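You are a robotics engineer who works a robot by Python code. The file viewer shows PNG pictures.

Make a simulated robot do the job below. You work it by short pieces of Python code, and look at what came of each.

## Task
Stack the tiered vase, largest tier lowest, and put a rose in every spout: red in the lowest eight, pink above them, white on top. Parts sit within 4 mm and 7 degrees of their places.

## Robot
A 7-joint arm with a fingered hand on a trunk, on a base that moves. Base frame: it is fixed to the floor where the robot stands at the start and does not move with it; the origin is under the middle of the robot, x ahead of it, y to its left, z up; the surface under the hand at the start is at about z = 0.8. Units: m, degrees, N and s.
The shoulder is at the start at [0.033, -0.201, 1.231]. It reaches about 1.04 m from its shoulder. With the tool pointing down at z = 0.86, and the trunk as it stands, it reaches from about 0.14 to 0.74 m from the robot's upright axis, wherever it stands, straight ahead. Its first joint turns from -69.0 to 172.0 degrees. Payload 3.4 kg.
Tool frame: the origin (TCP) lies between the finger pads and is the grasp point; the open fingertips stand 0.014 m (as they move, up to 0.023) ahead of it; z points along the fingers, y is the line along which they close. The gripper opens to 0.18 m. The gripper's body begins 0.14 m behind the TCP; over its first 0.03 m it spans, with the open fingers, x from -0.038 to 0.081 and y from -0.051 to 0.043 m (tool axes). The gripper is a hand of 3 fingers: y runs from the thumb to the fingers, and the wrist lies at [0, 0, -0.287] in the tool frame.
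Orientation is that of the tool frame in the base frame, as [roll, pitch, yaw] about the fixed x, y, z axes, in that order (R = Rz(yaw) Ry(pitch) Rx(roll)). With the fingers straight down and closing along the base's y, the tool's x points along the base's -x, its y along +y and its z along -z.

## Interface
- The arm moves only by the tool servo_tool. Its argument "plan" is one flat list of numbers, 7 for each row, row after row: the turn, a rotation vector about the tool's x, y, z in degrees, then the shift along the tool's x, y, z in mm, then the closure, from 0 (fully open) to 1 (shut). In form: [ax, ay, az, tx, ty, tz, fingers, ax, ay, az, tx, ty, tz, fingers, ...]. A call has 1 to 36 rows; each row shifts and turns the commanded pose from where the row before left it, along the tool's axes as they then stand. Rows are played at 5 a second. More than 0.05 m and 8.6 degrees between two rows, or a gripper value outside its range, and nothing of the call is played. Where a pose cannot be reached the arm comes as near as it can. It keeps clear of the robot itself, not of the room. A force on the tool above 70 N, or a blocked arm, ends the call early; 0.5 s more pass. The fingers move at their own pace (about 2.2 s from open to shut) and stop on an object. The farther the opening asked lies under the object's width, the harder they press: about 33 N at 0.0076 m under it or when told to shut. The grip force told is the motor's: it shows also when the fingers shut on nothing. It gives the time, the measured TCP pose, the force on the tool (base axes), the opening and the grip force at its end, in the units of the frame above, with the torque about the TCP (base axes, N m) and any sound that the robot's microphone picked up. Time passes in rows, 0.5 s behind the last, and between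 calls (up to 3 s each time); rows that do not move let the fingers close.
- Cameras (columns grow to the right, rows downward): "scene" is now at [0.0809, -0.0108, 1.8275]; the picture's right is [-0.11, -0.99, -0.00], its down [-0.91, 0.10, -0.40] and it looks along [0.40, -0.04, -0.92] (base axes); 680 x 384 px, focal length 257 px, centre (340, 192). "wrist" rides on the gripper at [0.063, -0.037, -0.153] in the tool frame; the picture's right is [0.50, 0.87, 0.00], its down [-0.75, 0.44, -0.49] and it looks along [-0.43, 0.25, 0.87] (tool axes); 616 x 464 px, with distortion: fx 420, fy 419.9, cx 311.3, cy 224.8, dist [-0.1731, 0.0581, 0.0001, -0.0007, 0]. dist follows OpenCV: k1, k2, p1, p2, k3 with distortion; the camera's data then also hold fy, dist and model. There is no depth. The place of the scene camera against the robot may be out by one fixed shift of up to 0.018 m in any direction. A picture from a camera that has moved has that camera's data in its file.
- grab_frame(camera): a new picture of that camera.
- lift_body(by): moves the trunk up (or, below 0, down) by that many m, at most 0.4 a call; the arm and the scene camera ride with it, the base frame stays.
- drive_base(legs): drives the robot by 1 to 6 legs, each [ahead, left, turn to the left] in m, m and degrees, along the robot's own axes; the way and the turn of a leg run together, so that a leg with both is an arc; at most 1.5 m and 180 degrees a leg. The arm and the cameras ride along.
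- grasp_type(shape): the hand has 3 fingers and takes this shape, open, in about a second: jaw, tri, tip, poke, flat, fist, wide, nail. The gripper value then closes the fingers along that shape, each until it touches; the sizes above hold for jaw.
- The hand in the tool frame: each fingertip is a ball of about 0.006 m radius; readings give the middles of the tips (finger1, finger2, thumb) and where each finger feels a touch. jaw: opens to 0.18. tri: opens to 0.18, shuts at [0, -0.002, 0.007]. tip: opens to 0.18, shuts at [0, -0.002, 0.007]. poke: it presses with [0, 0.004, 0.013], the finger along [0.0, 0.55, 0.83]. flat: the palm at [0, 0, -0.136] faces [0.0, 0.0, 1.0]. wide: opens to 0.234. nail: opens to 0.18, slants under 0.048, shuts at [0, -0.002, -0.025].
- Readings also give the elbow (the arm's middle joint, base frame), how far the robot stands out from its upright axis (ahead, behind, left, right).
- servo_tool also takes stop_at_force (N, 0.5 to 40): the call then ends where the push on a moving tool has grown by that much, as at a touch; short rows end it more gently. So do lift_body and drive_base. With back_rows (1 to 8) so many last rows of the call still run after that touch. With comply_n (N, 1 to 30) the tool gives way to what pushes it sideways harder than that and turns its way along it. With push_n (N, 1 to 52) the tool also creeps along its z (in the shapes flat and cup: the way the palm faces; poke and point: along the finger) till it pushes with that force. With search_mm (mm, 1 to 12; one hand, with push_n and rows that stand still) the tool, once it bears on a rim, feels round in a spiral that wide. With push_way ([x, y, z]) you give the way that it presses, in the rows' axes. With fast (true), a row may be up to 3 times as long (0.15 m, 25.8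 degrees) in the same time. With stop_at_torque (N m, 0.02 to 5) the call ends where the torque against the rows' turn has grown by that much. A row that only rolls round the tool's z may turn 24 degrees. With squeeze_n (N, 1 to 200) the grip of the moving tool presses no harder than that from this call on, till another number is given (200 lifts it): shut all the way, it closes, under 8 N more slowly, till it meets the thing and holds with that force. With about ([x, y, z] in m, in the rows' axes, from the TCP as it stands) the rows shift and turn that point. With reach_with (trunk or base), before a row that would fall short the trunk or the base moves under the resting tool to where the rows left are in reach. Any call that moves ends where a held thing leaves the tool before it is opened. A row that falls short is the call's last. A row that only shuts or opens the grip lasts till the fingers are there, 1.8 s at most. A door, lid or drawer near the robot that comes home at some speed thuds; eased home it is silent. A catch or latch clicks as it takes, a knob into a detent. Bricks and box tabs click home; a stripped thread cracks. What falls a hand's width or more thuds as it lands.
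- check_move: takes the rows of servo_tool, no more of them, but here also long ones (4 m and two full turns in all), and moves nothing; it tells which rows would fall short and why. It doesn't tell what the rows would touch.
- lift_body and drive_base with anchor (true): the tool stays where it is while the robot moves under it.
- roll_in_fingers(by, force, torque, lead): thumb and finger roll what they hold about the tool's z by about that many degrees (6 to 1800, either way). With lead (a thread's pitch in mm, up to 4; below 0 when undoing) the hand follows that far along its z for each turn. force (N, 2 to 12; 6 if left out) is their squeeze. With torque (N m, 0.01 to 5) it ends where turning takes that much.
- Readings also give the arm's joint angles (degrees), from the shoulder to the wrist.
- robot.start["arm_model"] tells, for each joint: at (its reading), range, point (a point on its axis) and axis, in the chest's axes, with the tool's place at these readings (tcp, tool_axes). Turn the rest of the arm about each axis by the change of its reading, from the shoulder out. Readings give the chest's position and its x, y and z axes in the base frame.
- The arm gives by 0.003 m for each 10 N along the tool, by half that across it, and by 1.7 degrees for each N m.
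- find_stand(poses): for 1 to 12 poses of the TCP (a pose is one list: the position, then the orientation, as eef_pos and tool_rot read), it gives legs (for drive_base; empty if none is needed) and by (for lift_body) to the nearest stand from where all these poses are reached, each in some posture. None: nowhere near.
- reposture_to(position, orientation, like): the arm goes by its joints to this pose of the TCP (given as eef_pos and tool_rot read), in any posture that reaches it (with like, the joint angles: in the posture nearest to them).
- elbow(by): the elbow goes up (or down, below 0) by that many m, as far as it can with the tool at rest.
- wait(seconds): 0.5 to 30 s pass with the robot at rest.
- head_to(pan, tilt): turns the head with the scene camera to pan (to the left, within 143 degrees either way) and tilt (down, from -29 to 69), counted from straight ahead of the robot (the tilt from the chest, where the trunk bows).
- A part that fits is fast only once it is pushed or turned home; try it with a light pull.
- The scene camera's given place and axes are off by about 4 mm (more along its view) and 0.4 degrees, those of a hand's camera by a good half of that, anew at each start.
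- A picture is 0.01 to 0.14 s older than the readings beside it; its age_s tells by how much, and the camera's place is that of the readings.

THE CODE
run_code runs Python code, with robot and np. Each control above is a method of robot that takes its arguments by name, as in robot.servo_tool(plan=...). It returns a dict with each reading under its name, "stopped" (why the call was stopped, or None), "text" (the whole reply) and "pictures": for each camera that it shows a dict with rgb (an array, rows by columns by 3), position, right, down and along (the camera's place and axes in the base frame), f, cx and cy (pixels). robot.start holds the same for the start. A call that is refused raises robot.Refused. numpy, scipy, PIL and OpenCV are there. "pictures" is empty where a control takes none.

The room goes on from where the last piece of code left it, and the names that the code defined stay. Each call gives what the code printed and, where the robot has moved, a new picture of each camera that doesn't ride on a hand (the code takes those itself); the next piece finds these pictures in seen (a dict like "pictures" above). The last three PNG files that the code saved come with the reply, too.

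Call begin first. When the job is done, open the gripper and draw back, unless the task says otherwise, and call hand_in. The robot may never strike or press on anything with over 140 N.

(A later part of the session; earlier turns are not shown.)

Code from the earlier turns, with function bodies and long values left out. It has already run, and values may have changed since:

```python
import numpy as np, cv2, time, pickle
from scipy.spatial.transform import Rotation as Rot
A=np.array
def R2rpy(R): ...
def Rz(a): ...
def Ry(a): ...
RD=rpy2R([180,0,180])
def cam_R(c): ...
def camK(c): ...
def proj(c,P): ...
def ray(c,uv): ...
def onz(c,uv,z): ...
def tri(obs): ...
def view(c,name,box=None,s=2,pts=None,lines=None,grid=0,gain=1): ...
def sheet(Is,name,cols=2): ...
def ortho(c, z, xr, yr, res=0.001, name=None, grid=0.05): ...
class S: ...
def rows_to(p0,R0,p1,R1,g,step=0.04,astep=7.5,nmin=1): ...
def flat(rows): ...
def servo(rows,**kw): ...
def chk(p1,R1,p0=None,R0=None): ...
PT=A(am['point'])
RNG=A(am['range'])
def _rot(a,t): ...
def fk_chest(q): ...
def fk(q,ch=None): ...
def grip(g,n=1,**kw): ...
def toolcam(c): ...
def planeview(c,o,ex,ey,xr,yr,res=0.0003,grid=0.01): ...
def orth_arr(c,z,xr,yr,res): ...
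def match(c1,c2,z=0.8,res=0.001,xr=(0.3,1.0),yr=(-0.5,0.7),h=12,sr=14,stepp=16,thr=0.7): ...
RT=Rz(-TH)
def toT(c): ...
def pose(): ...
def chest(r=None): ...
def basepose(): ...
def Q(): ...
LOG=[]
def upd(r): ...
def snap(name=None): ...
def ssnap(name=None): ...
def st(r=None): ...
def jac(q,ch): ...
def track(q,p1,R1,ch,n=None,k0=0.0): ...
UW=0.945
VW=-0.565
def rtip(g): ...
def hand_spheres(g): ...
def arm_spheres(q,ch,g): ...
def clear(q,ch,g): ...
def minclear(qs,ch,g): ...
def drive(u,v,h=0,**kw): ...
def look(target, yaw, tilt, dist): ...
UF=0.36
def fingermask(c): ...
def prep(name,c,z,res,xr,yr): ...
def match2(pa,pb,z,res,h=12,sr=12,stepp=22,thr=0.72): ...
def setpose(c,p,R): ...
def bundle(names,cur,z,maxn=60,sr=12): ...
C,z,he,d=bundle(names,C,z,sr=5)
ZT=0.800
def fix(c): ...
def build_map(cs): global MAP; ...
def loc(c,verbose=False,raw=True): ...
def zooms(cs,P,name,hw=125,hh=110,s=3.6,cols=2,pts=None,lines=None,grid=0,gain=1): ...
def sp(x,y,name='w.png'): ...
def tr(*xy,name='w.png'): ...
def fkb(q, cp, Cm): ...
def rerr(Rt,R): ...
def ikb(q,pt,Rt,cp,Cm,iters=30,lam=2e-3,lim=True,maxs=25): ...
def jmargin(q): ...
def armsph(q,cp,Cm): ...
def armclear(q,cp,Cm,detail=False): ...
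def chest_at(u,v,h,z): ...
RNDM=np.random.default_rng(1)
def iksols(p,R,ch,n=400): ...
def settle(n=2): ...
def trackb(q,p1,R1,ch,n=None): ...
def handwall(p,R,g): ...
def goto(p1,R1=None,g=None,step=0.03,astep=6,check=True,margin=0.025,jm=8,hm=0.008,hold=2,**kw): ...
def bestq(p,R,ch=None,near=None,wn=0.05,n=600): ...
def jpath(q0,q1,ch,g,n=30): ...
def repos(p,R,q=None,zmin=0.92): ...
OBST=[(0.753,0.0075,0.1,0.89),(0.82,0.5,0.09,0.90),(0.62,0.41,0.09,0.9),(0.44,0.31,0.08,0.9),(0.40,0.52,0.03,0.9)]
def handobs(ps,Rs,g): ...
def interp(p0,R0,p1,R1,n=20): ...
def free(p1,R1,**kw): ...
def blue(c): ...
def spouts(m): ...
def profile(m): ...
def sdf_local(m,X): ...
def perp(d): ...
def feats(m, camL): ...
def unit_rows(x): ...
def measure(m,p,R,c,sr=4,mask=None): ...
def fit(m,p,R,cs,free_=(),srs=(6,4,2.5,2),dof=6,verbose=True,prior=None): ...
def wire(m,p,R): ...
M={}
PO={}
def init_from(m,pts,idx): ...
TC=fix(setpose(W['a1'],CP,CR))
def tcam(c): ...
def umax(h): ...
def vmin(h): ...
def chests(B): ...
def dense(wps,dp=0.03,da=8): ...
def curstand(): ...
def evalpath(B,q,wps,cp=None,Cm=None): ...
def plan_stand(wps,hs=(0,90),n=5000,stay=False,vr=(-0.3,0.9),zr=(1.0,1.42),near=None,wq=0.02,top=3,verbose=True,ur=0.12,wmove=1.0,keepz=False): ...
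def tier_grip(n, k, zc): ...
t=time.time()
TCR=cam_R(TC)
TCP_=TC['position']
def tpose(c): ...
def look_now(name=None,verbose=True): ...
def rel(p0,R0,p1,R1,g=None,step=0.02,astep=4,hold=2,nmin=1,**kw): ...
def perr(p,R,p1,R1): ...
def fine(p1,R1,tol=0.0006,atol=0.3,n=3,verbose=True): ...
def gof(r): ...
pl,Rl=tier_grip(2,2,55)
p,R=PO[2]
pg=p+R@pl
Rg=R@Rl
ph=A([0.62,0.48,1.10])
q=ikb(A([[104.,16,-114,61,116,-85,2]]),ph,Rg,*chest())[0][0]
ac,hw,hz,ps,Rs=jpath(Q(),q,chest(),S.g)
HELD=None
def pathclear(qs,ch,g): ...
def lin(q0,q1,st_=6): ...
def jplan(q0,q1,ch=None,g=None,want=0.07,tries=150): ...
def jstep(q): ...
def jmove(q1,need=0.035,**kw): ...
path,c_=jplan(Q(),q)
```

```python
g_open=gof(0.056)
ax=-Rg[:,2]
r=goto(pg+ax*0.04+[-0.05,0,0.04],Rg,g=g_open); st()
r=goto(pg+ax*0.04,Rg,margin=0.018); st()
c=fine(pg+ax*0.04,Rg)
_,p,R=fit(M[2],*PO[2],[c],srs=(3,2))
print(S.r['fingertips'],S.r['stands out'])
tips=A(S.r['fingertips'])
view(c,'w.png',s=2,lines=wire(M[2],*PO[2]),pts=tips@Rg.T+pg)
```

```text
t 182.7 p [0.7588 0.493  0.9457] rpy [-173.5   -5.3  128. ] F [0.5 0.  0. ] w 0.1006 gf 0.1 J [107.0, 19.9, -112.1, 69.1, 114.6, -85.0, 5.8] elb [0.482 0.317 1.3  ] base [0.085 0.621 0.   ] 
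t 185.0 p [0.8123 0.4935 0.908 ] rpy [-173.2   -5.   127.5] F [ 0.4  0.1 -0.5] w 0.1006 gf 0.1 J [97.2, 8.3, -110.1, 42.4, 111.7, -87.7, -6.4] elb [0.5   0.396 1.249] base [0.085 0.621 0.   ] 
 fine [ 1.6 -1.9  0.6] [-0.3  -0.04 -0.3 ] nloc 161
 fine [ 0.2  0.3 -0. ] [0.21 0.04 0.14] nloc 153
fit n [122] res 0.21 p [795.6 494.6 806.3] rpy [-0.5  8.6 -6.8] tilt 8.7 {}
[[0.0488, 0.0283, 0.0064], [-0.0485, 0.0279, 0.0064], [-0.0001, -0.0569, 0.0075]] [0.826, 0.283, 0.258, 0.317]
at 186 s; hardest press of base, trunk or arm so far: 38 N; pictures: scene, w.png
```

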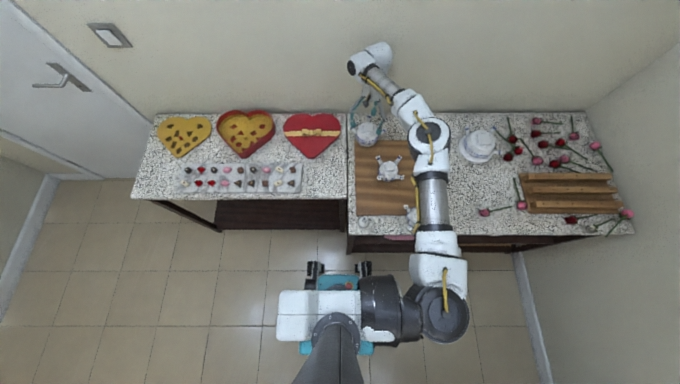

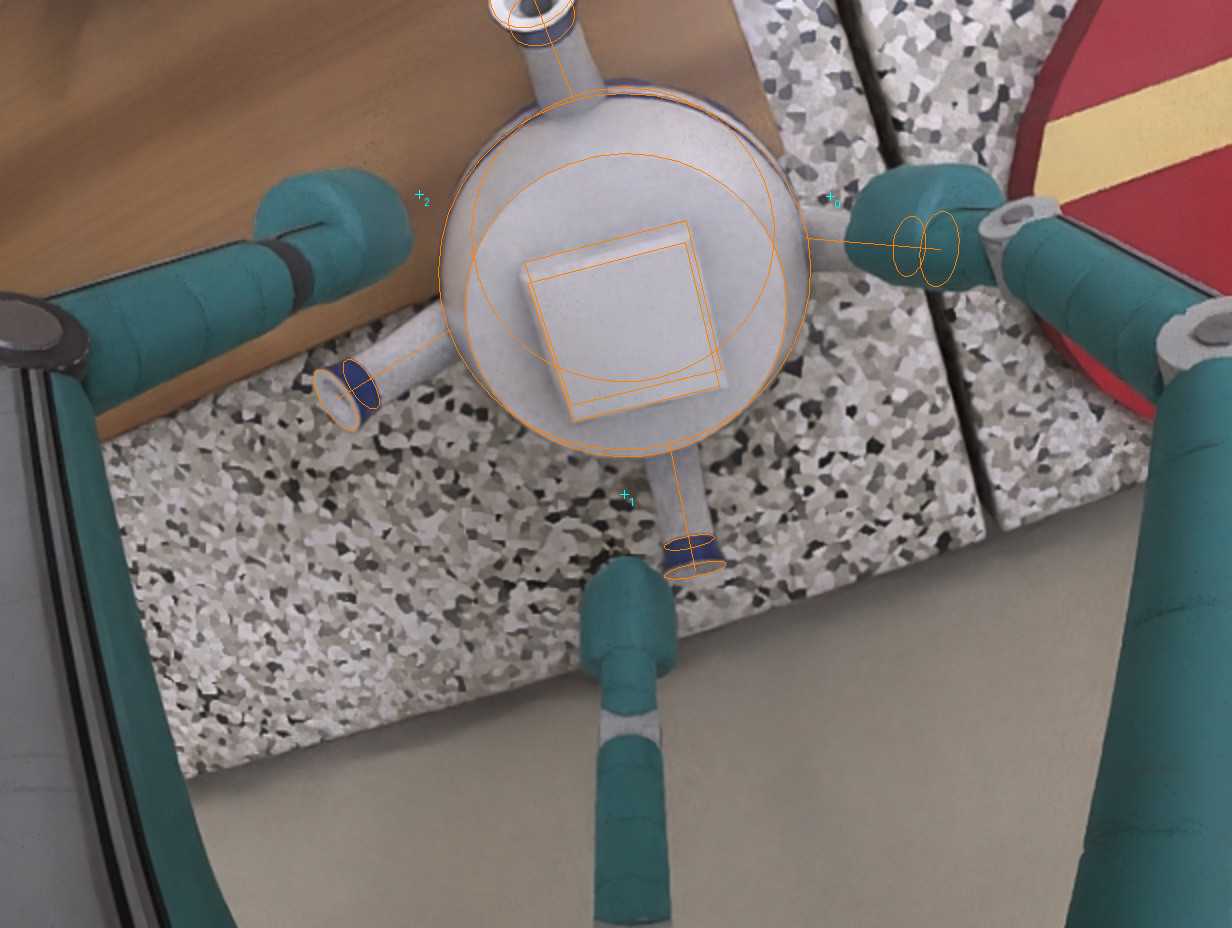

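```python
def touch():
    return {k:v for k,v in S.r.items() if 'touch' in k or 'feel' in k or 'sound' in k or 'heard' in k}
p,R=tpose(S.c)
r=rel(p,R,pg,Rg,step=0.004,stop_at_force=2.5); st(); print(r['text'])
c=look_now(); p,R=tpose(c); print(perr(p,R,pg,Rg))
_,p,R=fit(M[2],*PO[2],[c],srs=(3,2))
view(c,'w.png',s=2,lines=wire(M[2],*PO[2]))
```

```text
t 188.6 p [0.8036 0.4969 0.8694] rpy [-173.1   -5.2  127.5] F [-0.5 -0.9 -0.1] w 0.1006 gf 0.0 J [94.4, 9.3, -109.9, 45.0, 109.9, -84.7, -4.8] elb [0.5   0.388 1.229] base [0.085 0.621 0.   ] 
clock: 188.6
eef_pos: [0.7371, 0.5911, 0.8694]
tool_rot: [-173.1, -5.2, 134.5]
contact_force: [-0.4, -1.0, -0.1]
mean force: [-0.22, -0.12, -0.21]
moment: [0.01, 0.01, 0.01]
gripper_width: 0.1006
gripper_force: 0.0
shape: jaw
fingertips: [[0.0488, 0.0283, 0.0064], [-0.0485, 0.0279, 0.0064], [-0.0001, -0.0569, 0.0075]]
joint angles: [94.4, 9.3, -109.9, 45.0, 109.9, -84.7, -4.8]
elbow: [0.4492, 0.4457, 1.2294]
joints allow a turn about the tool's z of: [190.0, -160.0]
trunk travel left (down, up): [-0.334, 0.208]
robot x, y, heading: [0.0091, 0.6265, 7.0]
stands out: [0.821, 0.283, 0.258, 0.32]
chest position: [0.0235, 0.6259, 1.23]
chest axes: [[0.9914, 0.1216, -0.049], [-0.1216, 0.9926, 0.0027], [0.049, 0.0033, 0.9988]]
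head pan, tilt: [0.0, 68.8]
hardest press of base, trunk or arm so far: 38 N
stops so far: 1
loc n 125 d [ 0.1 -2.   0.4] [-0.12 -0.1   0.11] res px 0.08
(array([0.1, 1.2, 1.8]), array([-0.22,  0.15, -0.31]))
fit n [121] res 0.23 p [795.4 494.3 806.5] rpy [-0.8  8.7 -6.9] tilt 8.7 {}
at 189 s; hardest press of base, trunk or arm so far: 38 N; pictures: scene, w.png
```

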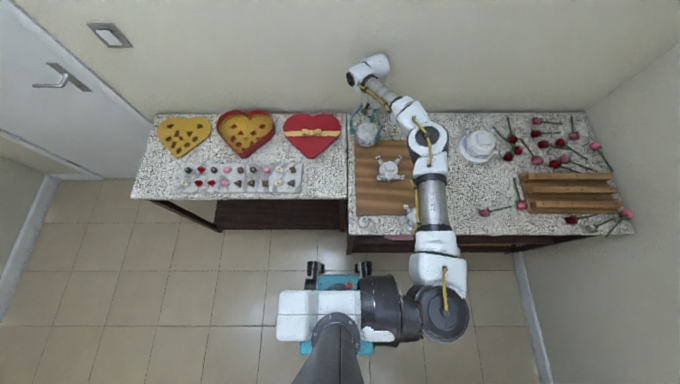

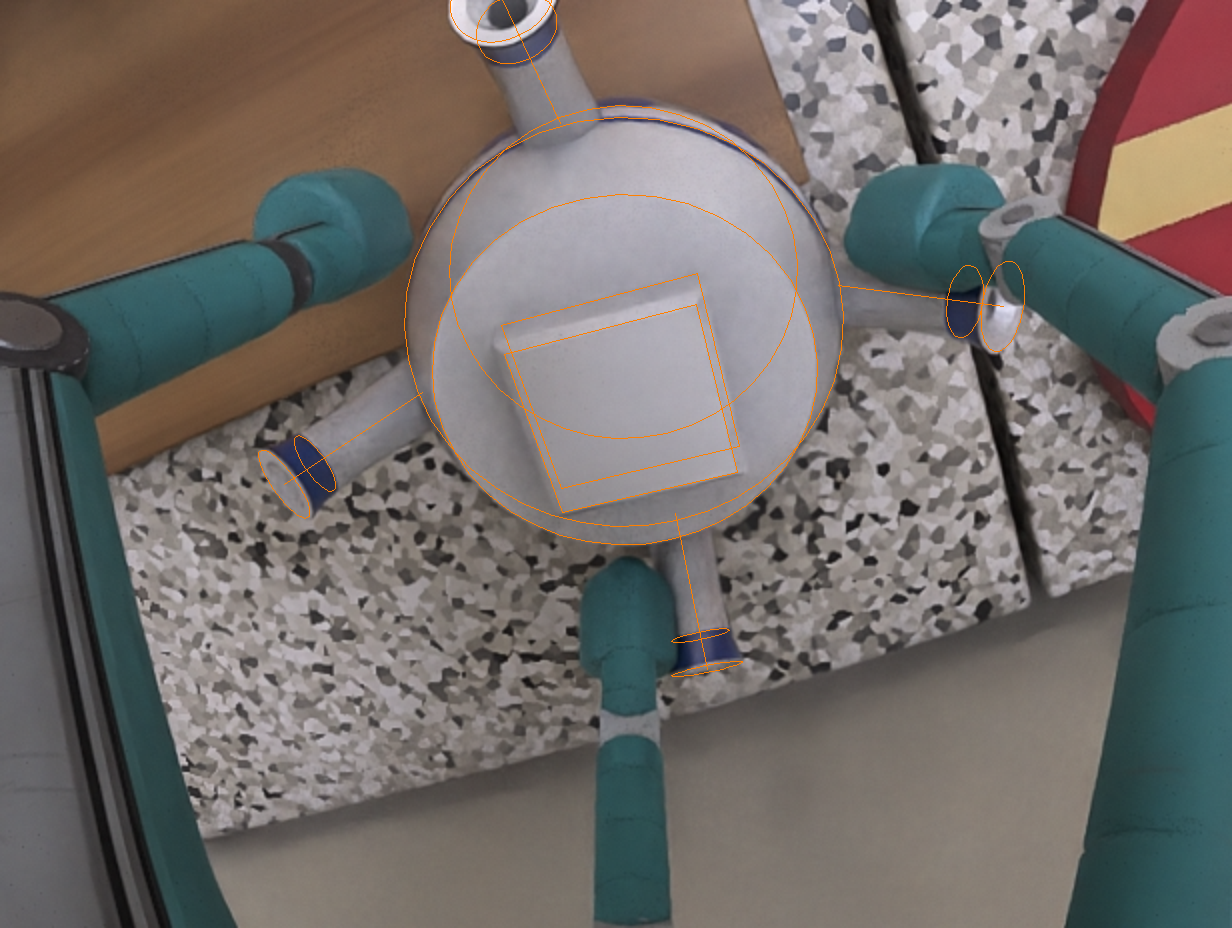

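```python
pl,Rl=tier_grip(2,2,53); pg=PO[2][0]+PO[2][1]@pl
p,R=tpose(S.c)
r=rel(p,R,pg,Rg,step=0.002,stop_at_force=2.5); st()
c=look_now(); print(perr(*tpose(c),pg,Rg))
r=grip(1.0,3,squeeze_n=12); print(r['text'])
c=look_now(); print(perr(*tpose(c),pg,Rg))
_,p,R=fit(M[2],*PO[2],[c],srs=(5,3,2))
view(c,'w.png',s=2,lines=wire(M[2],p,R))
```

```text
t 189.9 p [0.8033 0.4962 0.865 ] rpy [-173.5   -5.   127.9] F [ 0.6 -0.3  0.5] w 0.1006 gf 0.1 J [94.3, 10.0, -110.0, 46.3, 109.5, -83.9, -4.7] elb [0.5   0.384 1.232] base [0.085 0.621 0.   ] 
loc n 121 d [-0.9 -1.2 -1.4] [-0.03 -0.09  0.08] res px 0.08
(array([-0.3,  0.2, -0.5]), array([-0.07, -0.15,  0.24]))
clock: 191.2
eef_pos: [0.7368, 0.5902, 0.8653]
tool_rot: [-173.6, -5.0, 134.9]
contact_force: [0.2, -0.2, 0.5]
mean force: [-0.14, -0.16, 0.01]
moment: [0.08, -0.01, 0.02]
gripper_width: 0.0853
gripper_force: 12.1
shape: jaw
fingertips: [[0.0432, 0.0258, 0.0068], [-0.0431, 0.0252, 0.0073], [-0.0003, -0.0496, 0.0072]]
touch: [[0.04, 0.023, 0.0076], [-0.0395, 0.0235, 0.0085], [-0.0003, -0.0456, 0.0071]]
joint angles: [94.3, 10.0, -110.0, 46.4, 109.5, -83.9, -4.7]
elbow: [0.4484, 0.4388, 1.2309]
joints allow a turn about the tool's z of: [190.0, -160.0]
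trunk travel left (down, up): [-0.334, 0.208]
robot x, y, heading: [0.0091, 0.6265, 7.0]
stands out: [0.819, 0.283, 0.258, 0.325]
chest position: [0.0233, 0.6258, 1.23]
chest axes: [[0.9914, 0.1216, -0.0489], [-0.1216, 0.9926, 0.0027], [0.0489, 0.0032, 0.9988]]
head pan, tilt: [0.0, 68.8]
hardest press of base, trunk or arm so far: 38 N
stops so far: 1
loc n 119 d [-0.8 -1.2 -1.3] [-0.05 -0.07  0.06] res px 0.09
(array([-0.2, -0.1, -0.2]), array([-0.04, -0.17,  0.17]))
fit n [118] res 0.23 p [795.6 494.4 806.5] rpy [-0.7  8.6 -6.8] tilt 8.6 {}
at 191 s; hardest press of base, trunk or arm so far: 38 N; pictures: scene, w.png
```

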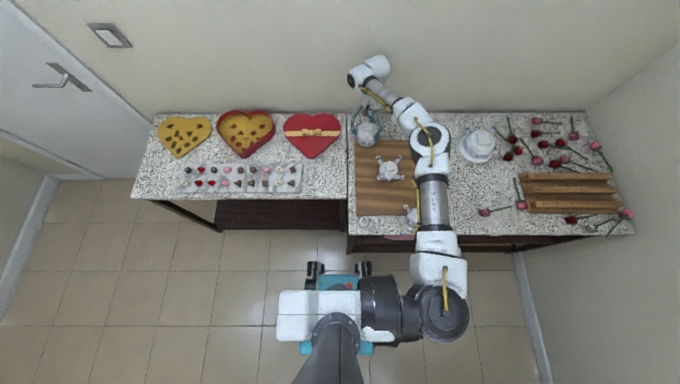

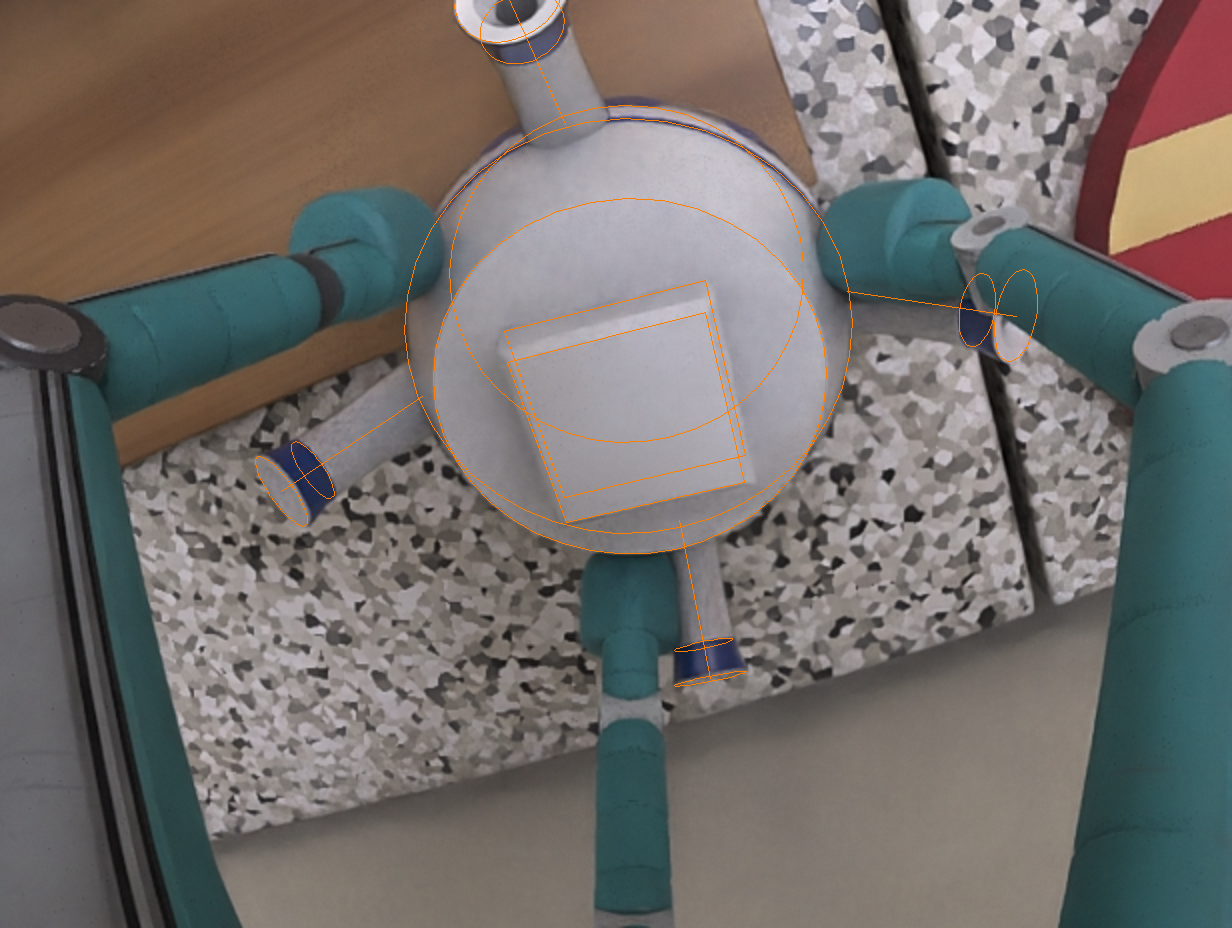

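```python
def inhand(n,guess,srs=(4,2.5,2),c=None):
    c=c or snap(); t=tcam(c)
    _,p,R=fit(M[n],guess[0],guess[1],[t],srs=srs); return p,R
def mforce(sec=1.5):
    r=upd(robot.wait(seconds=sec)); f=RT@A(r.get('mean force',r['contact_force'])); return f
pt,Rt=tpose(S.c); IH=(Rt.T@(p-pt),Rt.T@R)
IH=inhand(2,IH)
grip(1.0,3,squeeze_n=18)
p0,R0=pose()
rel(p0,R0,p0+[0,0,0.012],R0,step=0.003); st(); print(touch(),mforce())
IH=inhand(2,IH)
print(mforce(3)); IH=inhand(2,IH)
```

```text
fit n [114] res 0.22 p [-0.2  0.1 60. ] rpy [-179.9   -0.2  135.1] tilt 179.8 {}
t 193.7 p [0.8036 0.495  0.8774] rpy [-173.4   -5.2  128. ] F [0.7 0.4 1.1] w 0.0746 gf 5.0 J [96.4, 10.1, -112.0, 47.0, 112.1, -84.0, -4.9] elb [0.5   0.382 1.242] base [0.085 0.621 0.   ] 
{'touch': [[0.0353, 0.0202, 0.0084], [-0.0358, 0.0212, 0.0083], [0.0001, -0.0392, 0.009]]} [1.0054 0.8035 1.75  ]
fit n [28] res 0.17 p [-5.3  6.4 60. ] rpy [179.7   7.6 134.3] tilt 172.4 {}
[1.0756 0.4724 1.74  ]
fit n [50] res 0.49 p [-6.5 20.1 56. ] rpy [-170.8   19.5  135. ] tilt 158.5 {}
at 198 s; hardest press of base, trunk or arm so far: 38 N; pictures: scene
```

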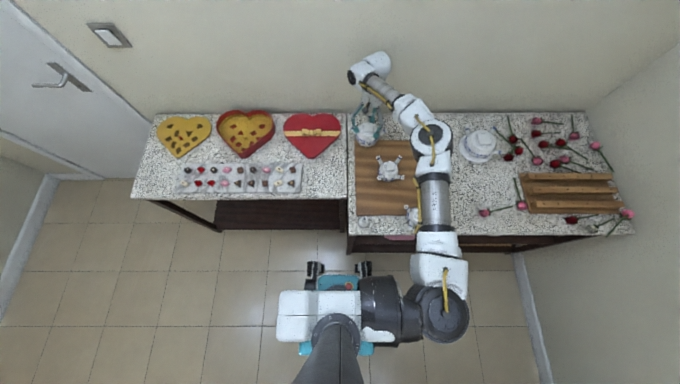

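```python
print(S.r['text'])
c=look_now(); _,p,R=fit(M[2],*PO[2],[c],srs=(5,3,2))
I1=view(c,None,s=1.5,lines=wire(M[2],p,R))
grip(g_open,2); st()
c=look_now(); _,p,R=fit(M[2],*PO[2],[c],srs=(5,3,2))
I2=view(c,None,s=1.5,lines=wire(M[2],p,R)); sheet([I1,I2],'w.png')
for r in LOG[-8:]: print(r['clock'],r['gripper_width'],r['gripper_force'],r.get('mean force'),r.get('touch'))
```

```text
clock: 198.2
eef_pos: [0.7371, 0.5895, 0.8775]
tool_rot: [-173.4, -5.2, 135.0]
contact_force: [0.9, 0.3, 1.7]
mean force: [1.01, 0.6, 1.74]
moment: [-0.01, 0.0, 0.02]
gripper_width: 0.0746
gripper_force: 5.4
shape: jaw
fingertips: [[0.0378, 0.022, 0.007], [-0.0387, 0.022, 0.0069], [0.0005, -0.0426, 0.0072]]
touch: [[0.0341, 0.02, 0.0091], [-0.0366, 0.0202, 0.0084], [0.0001, -0.0391, 0.0098]]
joint angles: [96.4, 10.1, -112.0, 47.0, 112.1, -84.0, -4.8]
elbow: [0.4472, 0.4405, 1.24]
trunk travel left (down, up): [-0.334, 0.208]
robot x, y, heading: [0.0091, 0.6265, 7.0]
stands out: [0.819, 0.283, 0.258, 0.326]
chest position: [0.0246, 0.6261, 1.2273]
chest axes: [[0.9913, 0.1216, -0.0501], [-0.1216, 0.9926, 0.0025], [0.0501, 0.0036, 0.9987]]
head pan, tilt: [0.0, 68.8]
hardest press of base, trunk or arm so far: 38 N
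stops so far: 1
loc n 120 d [-0.7 -1.3 -1.1] [-0.02 -0.09  0.12] res px 0.08
fit n [112] res 0.21 p [795.4 494.1 806.6] rpy [-0.5  6.8 -6.7] tilt 6.8 {}
t 199.8 p [0.805  0.4954 0.8773] rpy [-173.4   -5.3  128. ] F [ 0.7 -1.   0. ] w 0.099 gf 0.1 J [96.4, 10.1, -112.0, 47.2, 112.1, -83.9, -4.7] elb [0.497 0.382 1.24 ] base [0.085 0.621 0.   ] 
loc n 133 d [ 0.1 -0.1  0. ] [-0.07 -0.08  0.  ] res px 0.08
fit n [131] res 0.18 p [795.4 494.  806.5] rpy [-0.8  8.7 -6.8] tilt 8.7 {}
188.6 0.1006 0.0 [-0.22, -0.12, -0.21] None
189.9 0.1006 0.1 [-0.05, -0.26, -0.08] None
191.2 0.0853 12.1 [-0.14, -0.16, 0.01] [[0.04, 0.023, 0.0076], [-0.0395, 0.0235, 0.0085], [-0.0003, -0.0456, 0.0071]]
191.9 0.0848 18.7 [-0.46, -0.36, 0.6] [[0.0405, 0.0229, 0.0086], [-0.0403, 0.0231, 0.0078], [0.0002, -0.0455, 0.007]]
193.7 0.0746 5.0 [0.41, 1.42, 0.25] [[0.0353, 0.0202, 0.0084], [-0.0358, 0.0212, 0.0083], [0.0001, -0.0392, 0.009]]
195.2 0.0746 5.5 [0.9, 0.92, 1.75] [[0.0346, 0.0196, 0.0095], [-0.0362, 0.0194, 0.0086], [0.0008, -0.0394, 0.0088]]
198.2 0.0746 5.4 [1.01, 0.6, 1.74] [[0.0341, 0.02, 0.0091], [-0.0366, 0.0202, 0.0084], [0.0001, -0.0391, 0.0098]]
199.8 0.099 0.1 [0.44, 0.25, 0.91] None
at 200 s; hardest press of base, trunk or arm so far: 38 N; pictures: scene, w.png
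```

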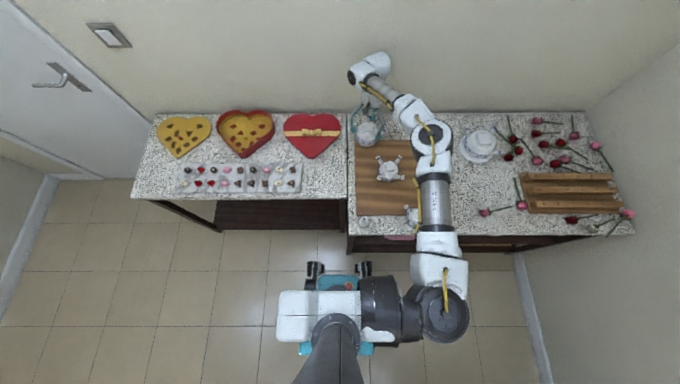

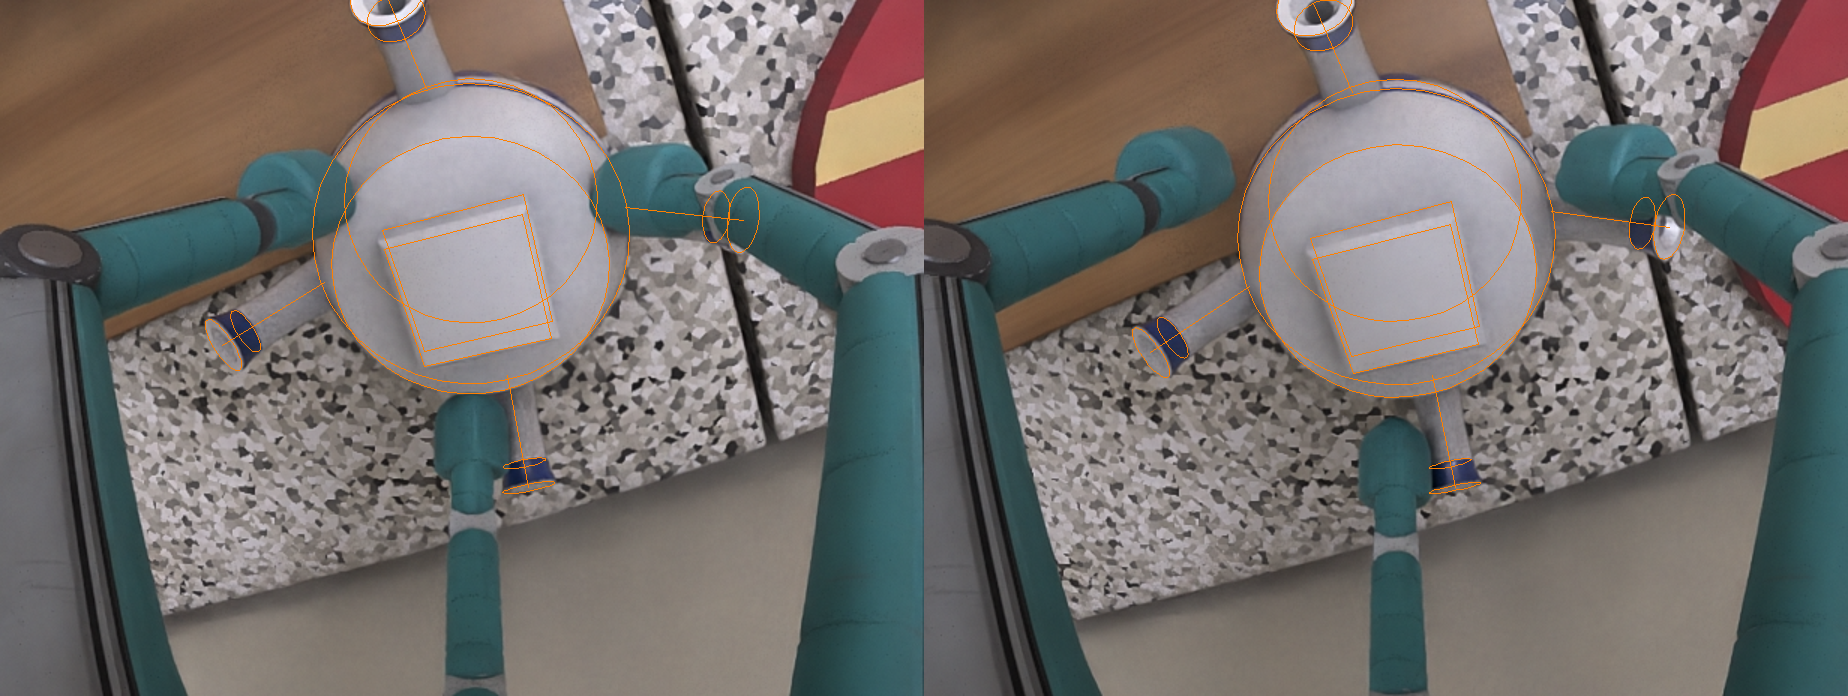

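```python
def tier_grip(n,k,zc,off=0):
    az=M[n]['off']+45+90*k; Rl=Rz(az+90)@RD
    return A([0,0,(zc+7)/1000])-Rl[:,1]*off/1000,Rl
pl,Rl=tier_grip(2,2,36,3.5); pg=PO[2][0]+PO[2][1]@pl; Rg=PO[2][1]@Rl; ax=-Rg[:,2]
g_open=gof(0.0615)
p,R=tpose(S.c); rel(p,R,pg+ax*0.035,Rg,g=g_open)
c=fine(pg+ax*0.035,Rg)
r=rel(*tpose(c),pg+ax*0.012,Rg,step=0.003,stop_at_force=2.0); st(); print(touch())
c=fine(pg+ax*0.012,Rg)
if not touch():
    r=rel(*tpose(c),pg,Rg,step=0.002,stop_at_force=2.0); st(); print(touch())
c=look_now(); print(perr(*tpose(c),pg,Rg))
_,p,R=fit(M[2],*PO[2],[c],srs=(5,3,2))
view(c,'w.png',s=2,lines=wire(M[2],p,R))
```

```text
fine [-0.3 -0.2 -0.3] [ 0.04 -0.12  0.15] nloc 139
t 202.7 p [0.8003 0.4935 0.8627] rpy [-173.4   -5.3  128. ] F [-0.2  0.1 -0.3] w 0.1101 gf 0.0 J [95.2, 10.7, -111.7, 48.2, 111.0, -82.9, -4.2] elb [0.504 0.38  1.233] base [0.085 0.621 0.   ] 
{}
 fine [0.3 0.9 1.7] [ 0.02 -0.11  0.14] nloc 123
 fine [ 1.  -0.6 -0.5] [ 0.12  0.5  -0.38] nloc 121
 fine [-0.4 -0.1  0.8] [0.15 0.02 0.16] nloc 123
 fine [ 0.5  0.1 -1. ] [-0.28 -0.37  0.15] nloc 121
t 207.4 p [0.7963 0.4925 0.8486] rpy [-173.1   -5.2  127.4] F [ 0.6 -0.3  0. ] w 0.1101 gf 0.1 J [94.0, 10.8, -111.6, 48.4, 110.3, -82.2, -3.5] elb [0.501 0.379 1.225] base [0.085 0.621 0.   ] 
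{}
loc n 108 d [ 0.4 -1.1  0.2] [-0.   -0.1   0.05] res px 0.08
(array([-1.3, -0.4, -0.6]), array([-0.22,  0.19, -0.35]))
fit n [130] res 0.27 p [795.6 493.6 806.4] rpy [-1.2  8.3 -6.8] tilt 8.4 {}
at 207 s; hardest press of base, trunk or arm so far: 38 N; pictures: scene, w.png
```

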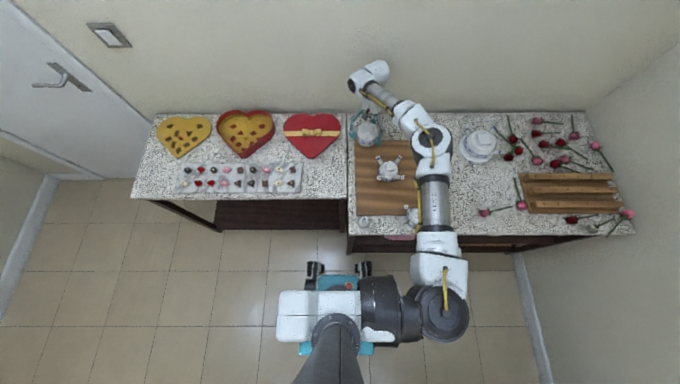

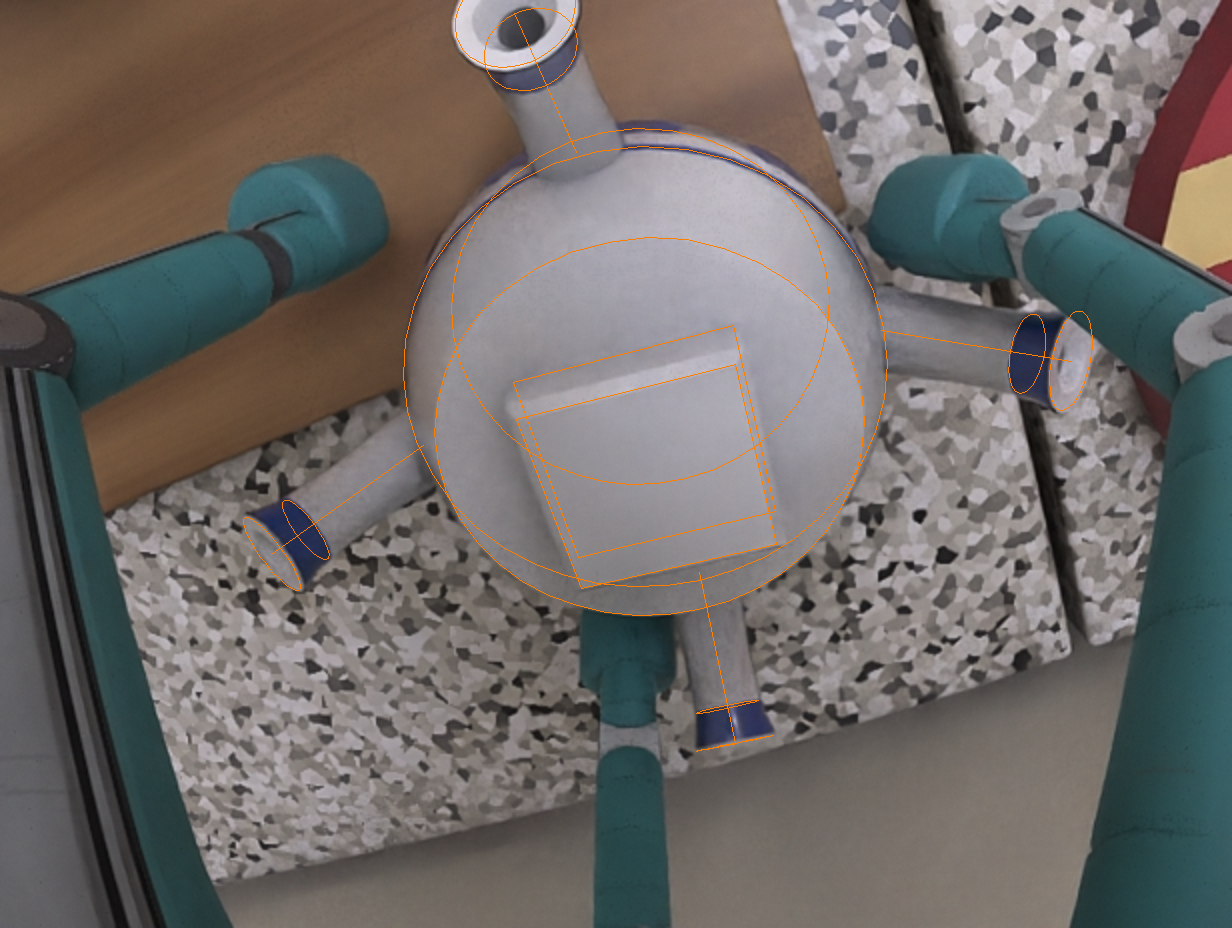

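```python
r=grip(1.0,3,squeeze_n=6); st(); print(r['fingertips'],touch())
c=look_now(); _,p,R=fit(M[2],*PO[2],[c],srs=(5,3,2))
r=grip(1.0,3,squeeze_n=20); st(); print(r['fingertips'],touch())
c=look_now(); _,p,R=fit(M[2],p,R,[c],srs=(5,3,2))
pt,Rt=tpose(c); IH=(Rt.T@(p-pt),Rt.T@R); IH=inhand(2,IH)
p0,R0=pose()
rel(p0,R0,p0+[0,0,0.008],R0,step=0.002); st(); print(touch(),mforce())
IH=inhand(2,IH)
c=look_now(); view(tcam(c),'w.png',s=2,lines=wire(M[2],*IH))
```

```text
t 209.2 p [0.7961 0.4927 0.8488] rpy [-173.1   -5.3  127.6] F [-0.9  0.3 -0.2] w 0.0914 gf 5.9 J [94.0, 10.9, -111.6, 48.4, 110.3, -82.2, -3.5] elb [0.499 0.378 1.225] base [0.085 0.621 0.   ] 
[[0.0485, 0.0275, 0.007], [-0.0501, 0.0284, 0.0075], [0.0004, -0.0487, 0.0062]] {'touch': [[0.0441, 0.0268, 0.0078], [-0.0453, 0.0271, 0.0084], [-0.0001, -0.044, 0.0079]]}
loc n 101 d [ 0.3 -1.2  0.3] [ 0.01 -0.1   0.05] res px 0.08
fit n [124] res 0.24 p [795.6 493.7 806.4] rpy [-1.1  8.3 -6.8] tilt 8.4 {}
t 210.0 p [0.7958 0.4923 0.8491] rpy [-173.1   -5.4  127.4] F [-1.7 -2.   1.4] w 0.0892 gf 20.0 J [94.1, 10.9, -111.6, 48.5, 110.3, -82.2, -3.4] elb [0.499 0.378 1.225] base [0.085 0.621 0.   ] 
[[0.0473, 0.0271, 0.0067], [-0.0486, 0.0275, 0.0067], [0.0003, -0.0475, 0.0057]] {'touch': [[0.0438, 0.0251, 0.0081], [-0.0457, 0.028, 0.0077], [0.0002, -0.044, 0.0072]]}
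loc n 103 d [ 0.3 -1.2  0.2] [-0.   -0.09  0.05] res px 0.08
fit n [128] res 0.24 p [795.5 493.6 806.5] rpy [-1.4  8.4 -6.9] tilt 8.5 {}
fit n [128] res 0.22 p [-1.3  4.9 42.8] rpy [179.6   0.2 134.6] tilt 179.5 {}
t 211.6 p [0.7978 0.4942 0.858 ] rpy [-173.    -5.4  127.4] F [ 0.8  0.1 -3.8] w 0.0887 gf 20.3 J [94.7, 11.0, -111.2, 48.6, 110.3, -83.0, -3.3] elb [0.499 0.38  1.229] base [0.085 0.621 0.   ] 
{'touch': [[0.044, 0.0263, 0.0073], [-0.0456, 0.0266, 0.0087], [-0.0007, -0.0424, 0.0066]]} [-0.0057 -0.2109 -3.93  ]
fit n [117] res 0.21 p [-1.2  5.9 43.3] rpy [179.9  -0.  134.4] tilt 179.9 {}
loc n 106 d [-1.2 -2.5 -0.3] [ 0.06 -0.03  0.06] res px 0.09
at 213 s; hardest press of base, trunk or arm so far: 38 N; pictures: scene, w.png
```

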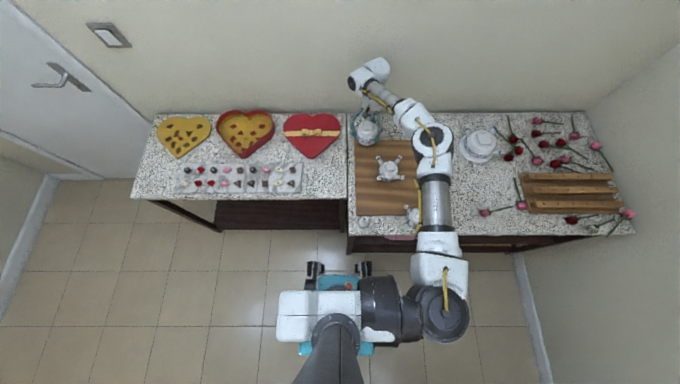

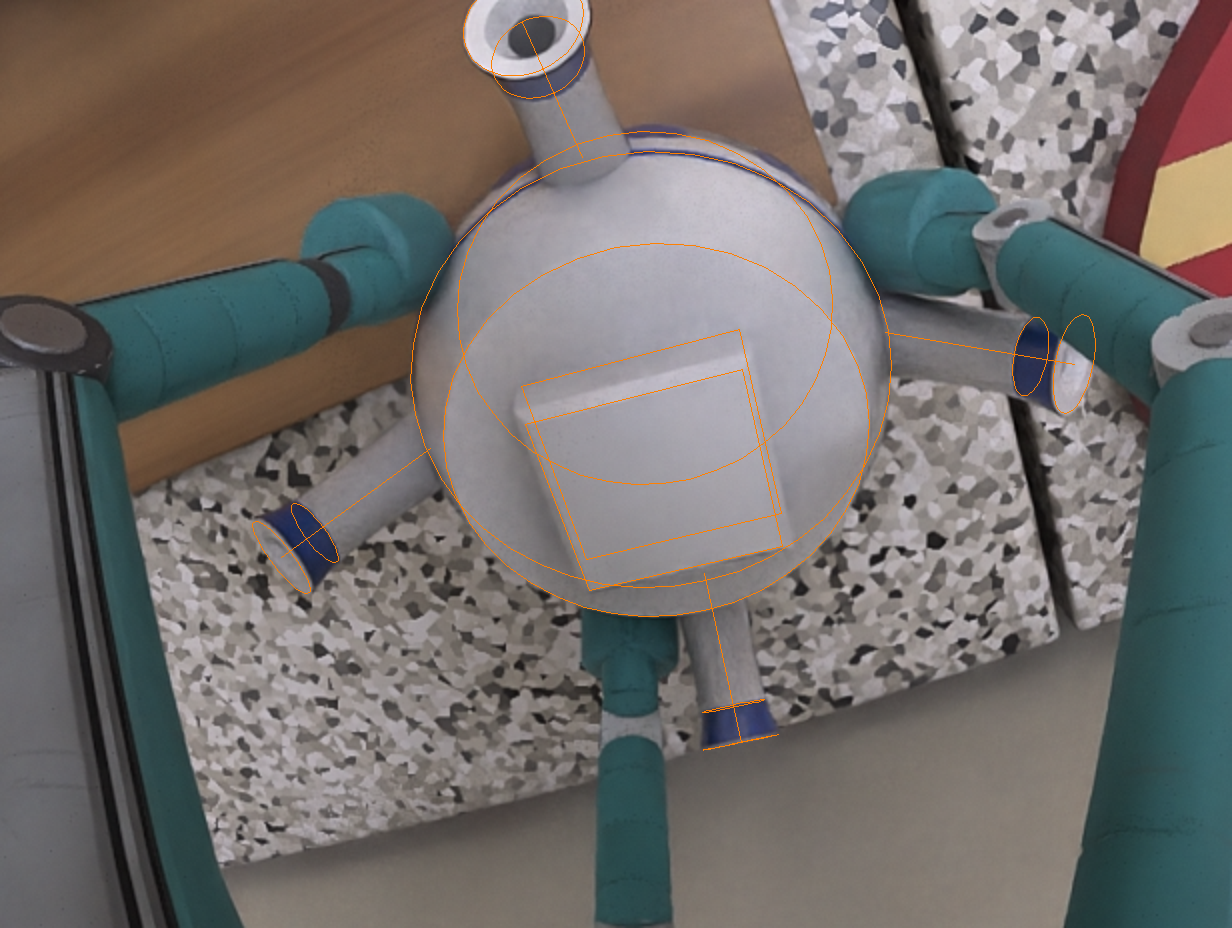

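```python
print(mforce(4)); IH=inhand(2,IH)
def tool_for(pO,RO,IH):
    R=RO@IH[1].T; return A(pO)-R@IH[0],R
p0,R0=pose()
r=goto(p0+[-0.02,0,0.05],R0,step=0.008,margin=0.018); st(); IH=inhand(2,IH)
OBST=[(0.753,0.0075,0.1,0.88),(0.62,0.413,0.08,0.89),(0.42,0.32,0.08,0.895),(0.406,0.52,0.03,0.88)]
p1,R1=tool_for([0.74,0.48,0.94],Rz(0.1),IH)
r=goto(p1,R1,step=0.012,astep=2); st(); IH=inhand(2,IH); print(touch())
pP,RP=tool_for([0.7531,0.0072,0.864],Rz(0.1),IH)
P=plan_stand([(pP+[0,0,0.08],RP),(pP,RP)],hs=(0,),near=Q(),keepz=True)
```

```text
[-0.0533 -0.0237 -4.04  ]
fit n [116] res 0.23 p [-1.3  6.1 43.3] rpy [179.7  -0.  134.5] tilt 179.7 {}
t 219.1 p [0.7775 0.4923 0.9076] rpy [-173.3   -5.8  127.5] F [ 0.   0.  -4.2] w 0.0882 gf 20.2 J [101.6, 16.6, -111.9, 61.3, 112.9, -83.8, 2.4] elb [0.489 0.341 1.271] base [0.085 0.621 0.   ] 
fit n [122] res 0.22 p [-1.   6.7 43.5] rpy [180.    0.1 134.2] tilt 179.9 {}
t 221.4 p [0.734  0.4757 0.9824] rpy [-179.8    0.3  134.6] F [ 1.1 -0.2 -4.2] w 0.0881 gf 19.7 J [111.8, 29.8, -112.8, 89.8, 106.6, -78.0, 10.3] elb [0.446 0.253 1.34 ] base [0.085 0.621 0.   ] 
fit n [136] res 0.26 p [-1.2  6.9 43.6] rpy [-180.     0.   134.6] tilt 179.9 {}
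{'touch': [[0.0433, 0.0283, 0.0079], [-0.0466, 0.0284, 0.0073], [0.0006, -0.0416, 0.0068]]}
B [0.095 0.179 0.    1.235] q0 [ 111.   33. -112.   89.  106.  -79.    6.] q1 [ 105.   33. -115.   89.  101.  -73.    8.] jm 32 cl 0.108 jump 2 sc 52.4
B [0.095 0.162 0.    1.235] q0 [ 111.   32. -111.   88.  106.  -79.    8.] q1 [ 105.   31. -114.   89.  101.  -73.    9.] jm 33 cl 0.106 jump 2 sc 52.4
B [0.095 0.168 0.    1.235] q0 [ 111.   32. -111.   89.  106.  -80.    7.] q1 [ 105.   32. -114.   89.  101.  -73.    9.] jm 33 cl 0.107 jump 2 sc 52.4
at 221 s; hardest press of base, trunk or arm so far: 38 N; pictures: scene
```

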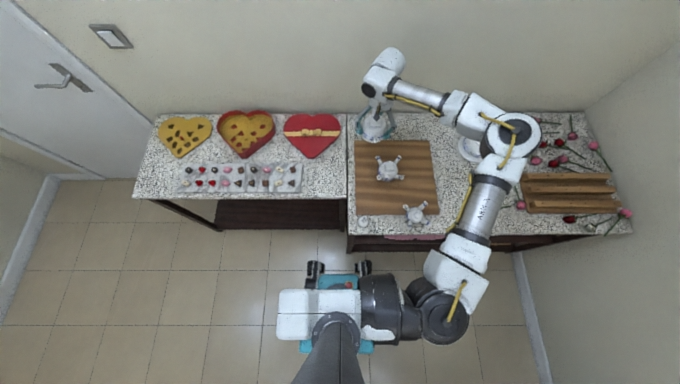

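```python
r=drive(0.085,0.17); st(); IH=inhand(2,IH); print(touch())
pP,RP=tool_for([0.7531,0.0072,0.864],Rz(0.1),IH)
r=goto(pP+[0,0,0.035],RP,step=0.012,astep=2); st(); IH=inhand(2,IH)
c=look_now(); pt,Rt=tpose(c); print('tier',(pt+Rt@IH[0])*1000,R2rpy(Rt@IH[1]))
view(c,'w.png',s=2,lines=wire(M[2],pt+Rt@IH[0],Rt@IH[1])+wire(M[1],*PO[1]))
```

```text
t 225.1 p [0.7329 0.0235 0.9832] rpy [-179.7    0.2  134.5] F [-0.1 -0.1 -4.1] w 0.0876 gf 19.9 J [111.8, 29.3, -112.8, 89.7, 106.7, -78.2, 10.7] elb [ 0.448 -0.199  1.338] base [0.081 0.169 0.4  ] 
fit n [123] res 0.24 p [-1.3  6.9 43.7] rpy [179.8   0.2 134.6] tilt 179.7 {}
{'touch': [[0.0442, 0.0282, 0.0073], [-0.0453, 0.0288, 0.008], [-0.0003, -0.042, 0.0072]]}
t 227.8 p [0.7479 0.0009 0.941 ] rpy [179.9   0.  134.6] F [ 0.1  0.3 -4.5] w 0.0878 gf 19.9 J [107.5, 30.9, -113.3, 87.0, 103.9, -75.5, 7.1] elb [ 0.451 -0.208  1.312] base [0.081 0.168 0.4  ] 
fit n [120] res 0.28 p [-1.3  7.  43.8] rpy [179.8   0.3 134.4] tilt 179.6 {}
loc n 224 d [ 0.  -1.3  0.4] [-0.01 -0.02 -0.02] res px 0.07
tier [754.2825   4.8287 898.503 ] [-0.0006 -0.4441  0.3055]
at 228 s; hardest press of base, trunk or arm so far: 38 N; pictures: scene, w.png
```

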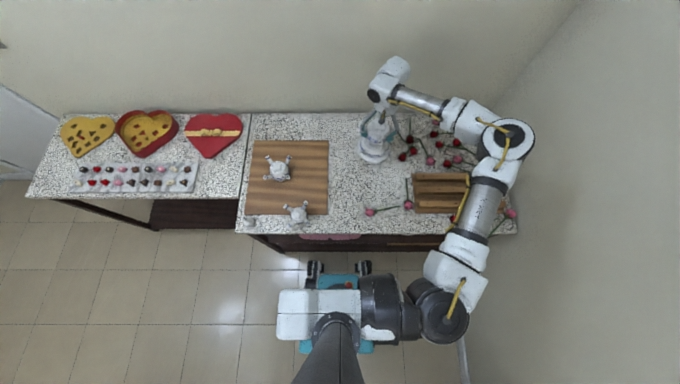

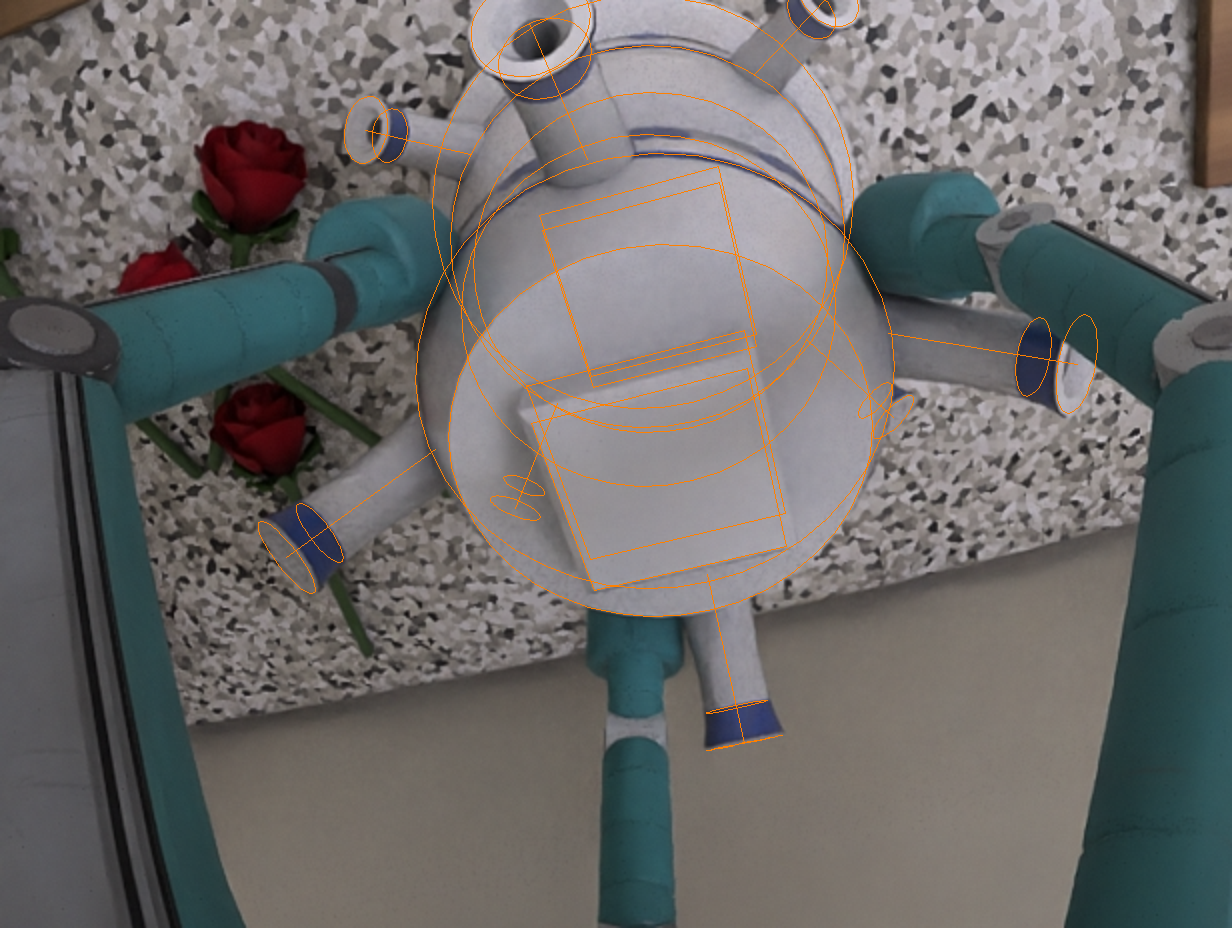

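```python
def held_pose(n):
    global IH
    c=look_now(verbose=False); _,p,R=fit(M[n],IH[0],IH[1],[tcam(c)],srs=(3,2),verbose=False); IH=(p,R)
    pt,Rt=tpose(c); return pt+Rt@IH[0],Rt@IH[1],pt,Rt
def align_held(n,pO,RO,tol=0.6,it=5):
    for i in range(it+1):
        p,R,pt,Rt=held_pose(n); e,a=perr(p,R,A(pO),RO); print(' held err',e,a,'nloc',S.c['nloc'])
        if (np.hypot(e[0],e[1])<tol and np.linalg.norm(a)<0.7 and abs(e[2])<2) or i==it: break
        p1,R1=tool_for(pO,RO,IH)
        if np.linalg.norm(a)<0.6: R1=Rt; p1=pt-e/1000
        rel(pt,Rt,p1,R1,step=0.005,astep=1)
    return p,R,pt,Rt
top=A([0.7531,0.0072,0.864])
p,R,pt,Rt=align_held(2,top+[0,0,0.016],Rz(0.1))
r=rel(pt,Rt,pt+[0,0,-(p[2]-top[2])-0.002],Rt,step=0.001,stop_at_force=4.5); st(); print(touch())
p,R,pt,Rt=held_pose(2); print(perr(p,R,top,Rz(0.1)),mforce())
```

```text
held err [ 1.2 -2.4 18.5] [ 0.03 -0.42  0.21] nloc 225
 held err [-0.   1.8  0.3] [ 0.17 -0.37  0.21] nloc 231
 held err [-0.4  0.3  0.9] [ 0.4  -0.3   0.16] nloc 232
STOP stopped in row 20: the force on the tool changed by as much as was asked; the commanded pose now lies on the row's line, as far along as the tool got
t 235.3 p [0.7462 0.0029 0.9079] rpy [179.9   0.  134.6] F [ 0.   0.1 -1.6] w 0.0877 gf 20.1 J [105.9, 30.2, -115.1, 87.1, 102.6, -72.6, 7.9] elb [ 0.456 -0.204  1.294] base [0.082 0.164 0.1  ] stopped in row 20: the force on the tool changed by as much as was asked; the commanded pose now lies on the row's line, as far along as the tool got
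{'touch': [[0.0432, 0.0276, 0.0067], [-0.0449, 0.0281, 0.0085], [-0.0002, -0.0423, 0.0076]]}
(array([ 0.2, -0.2, -0.4]), array([ 0.02, -0.25,  0.13])) [-0.6107  0.1959 -2.14  ]
at 237 s; hardest press of base, trunk or arm so far: 38 N; pictures: scene
```

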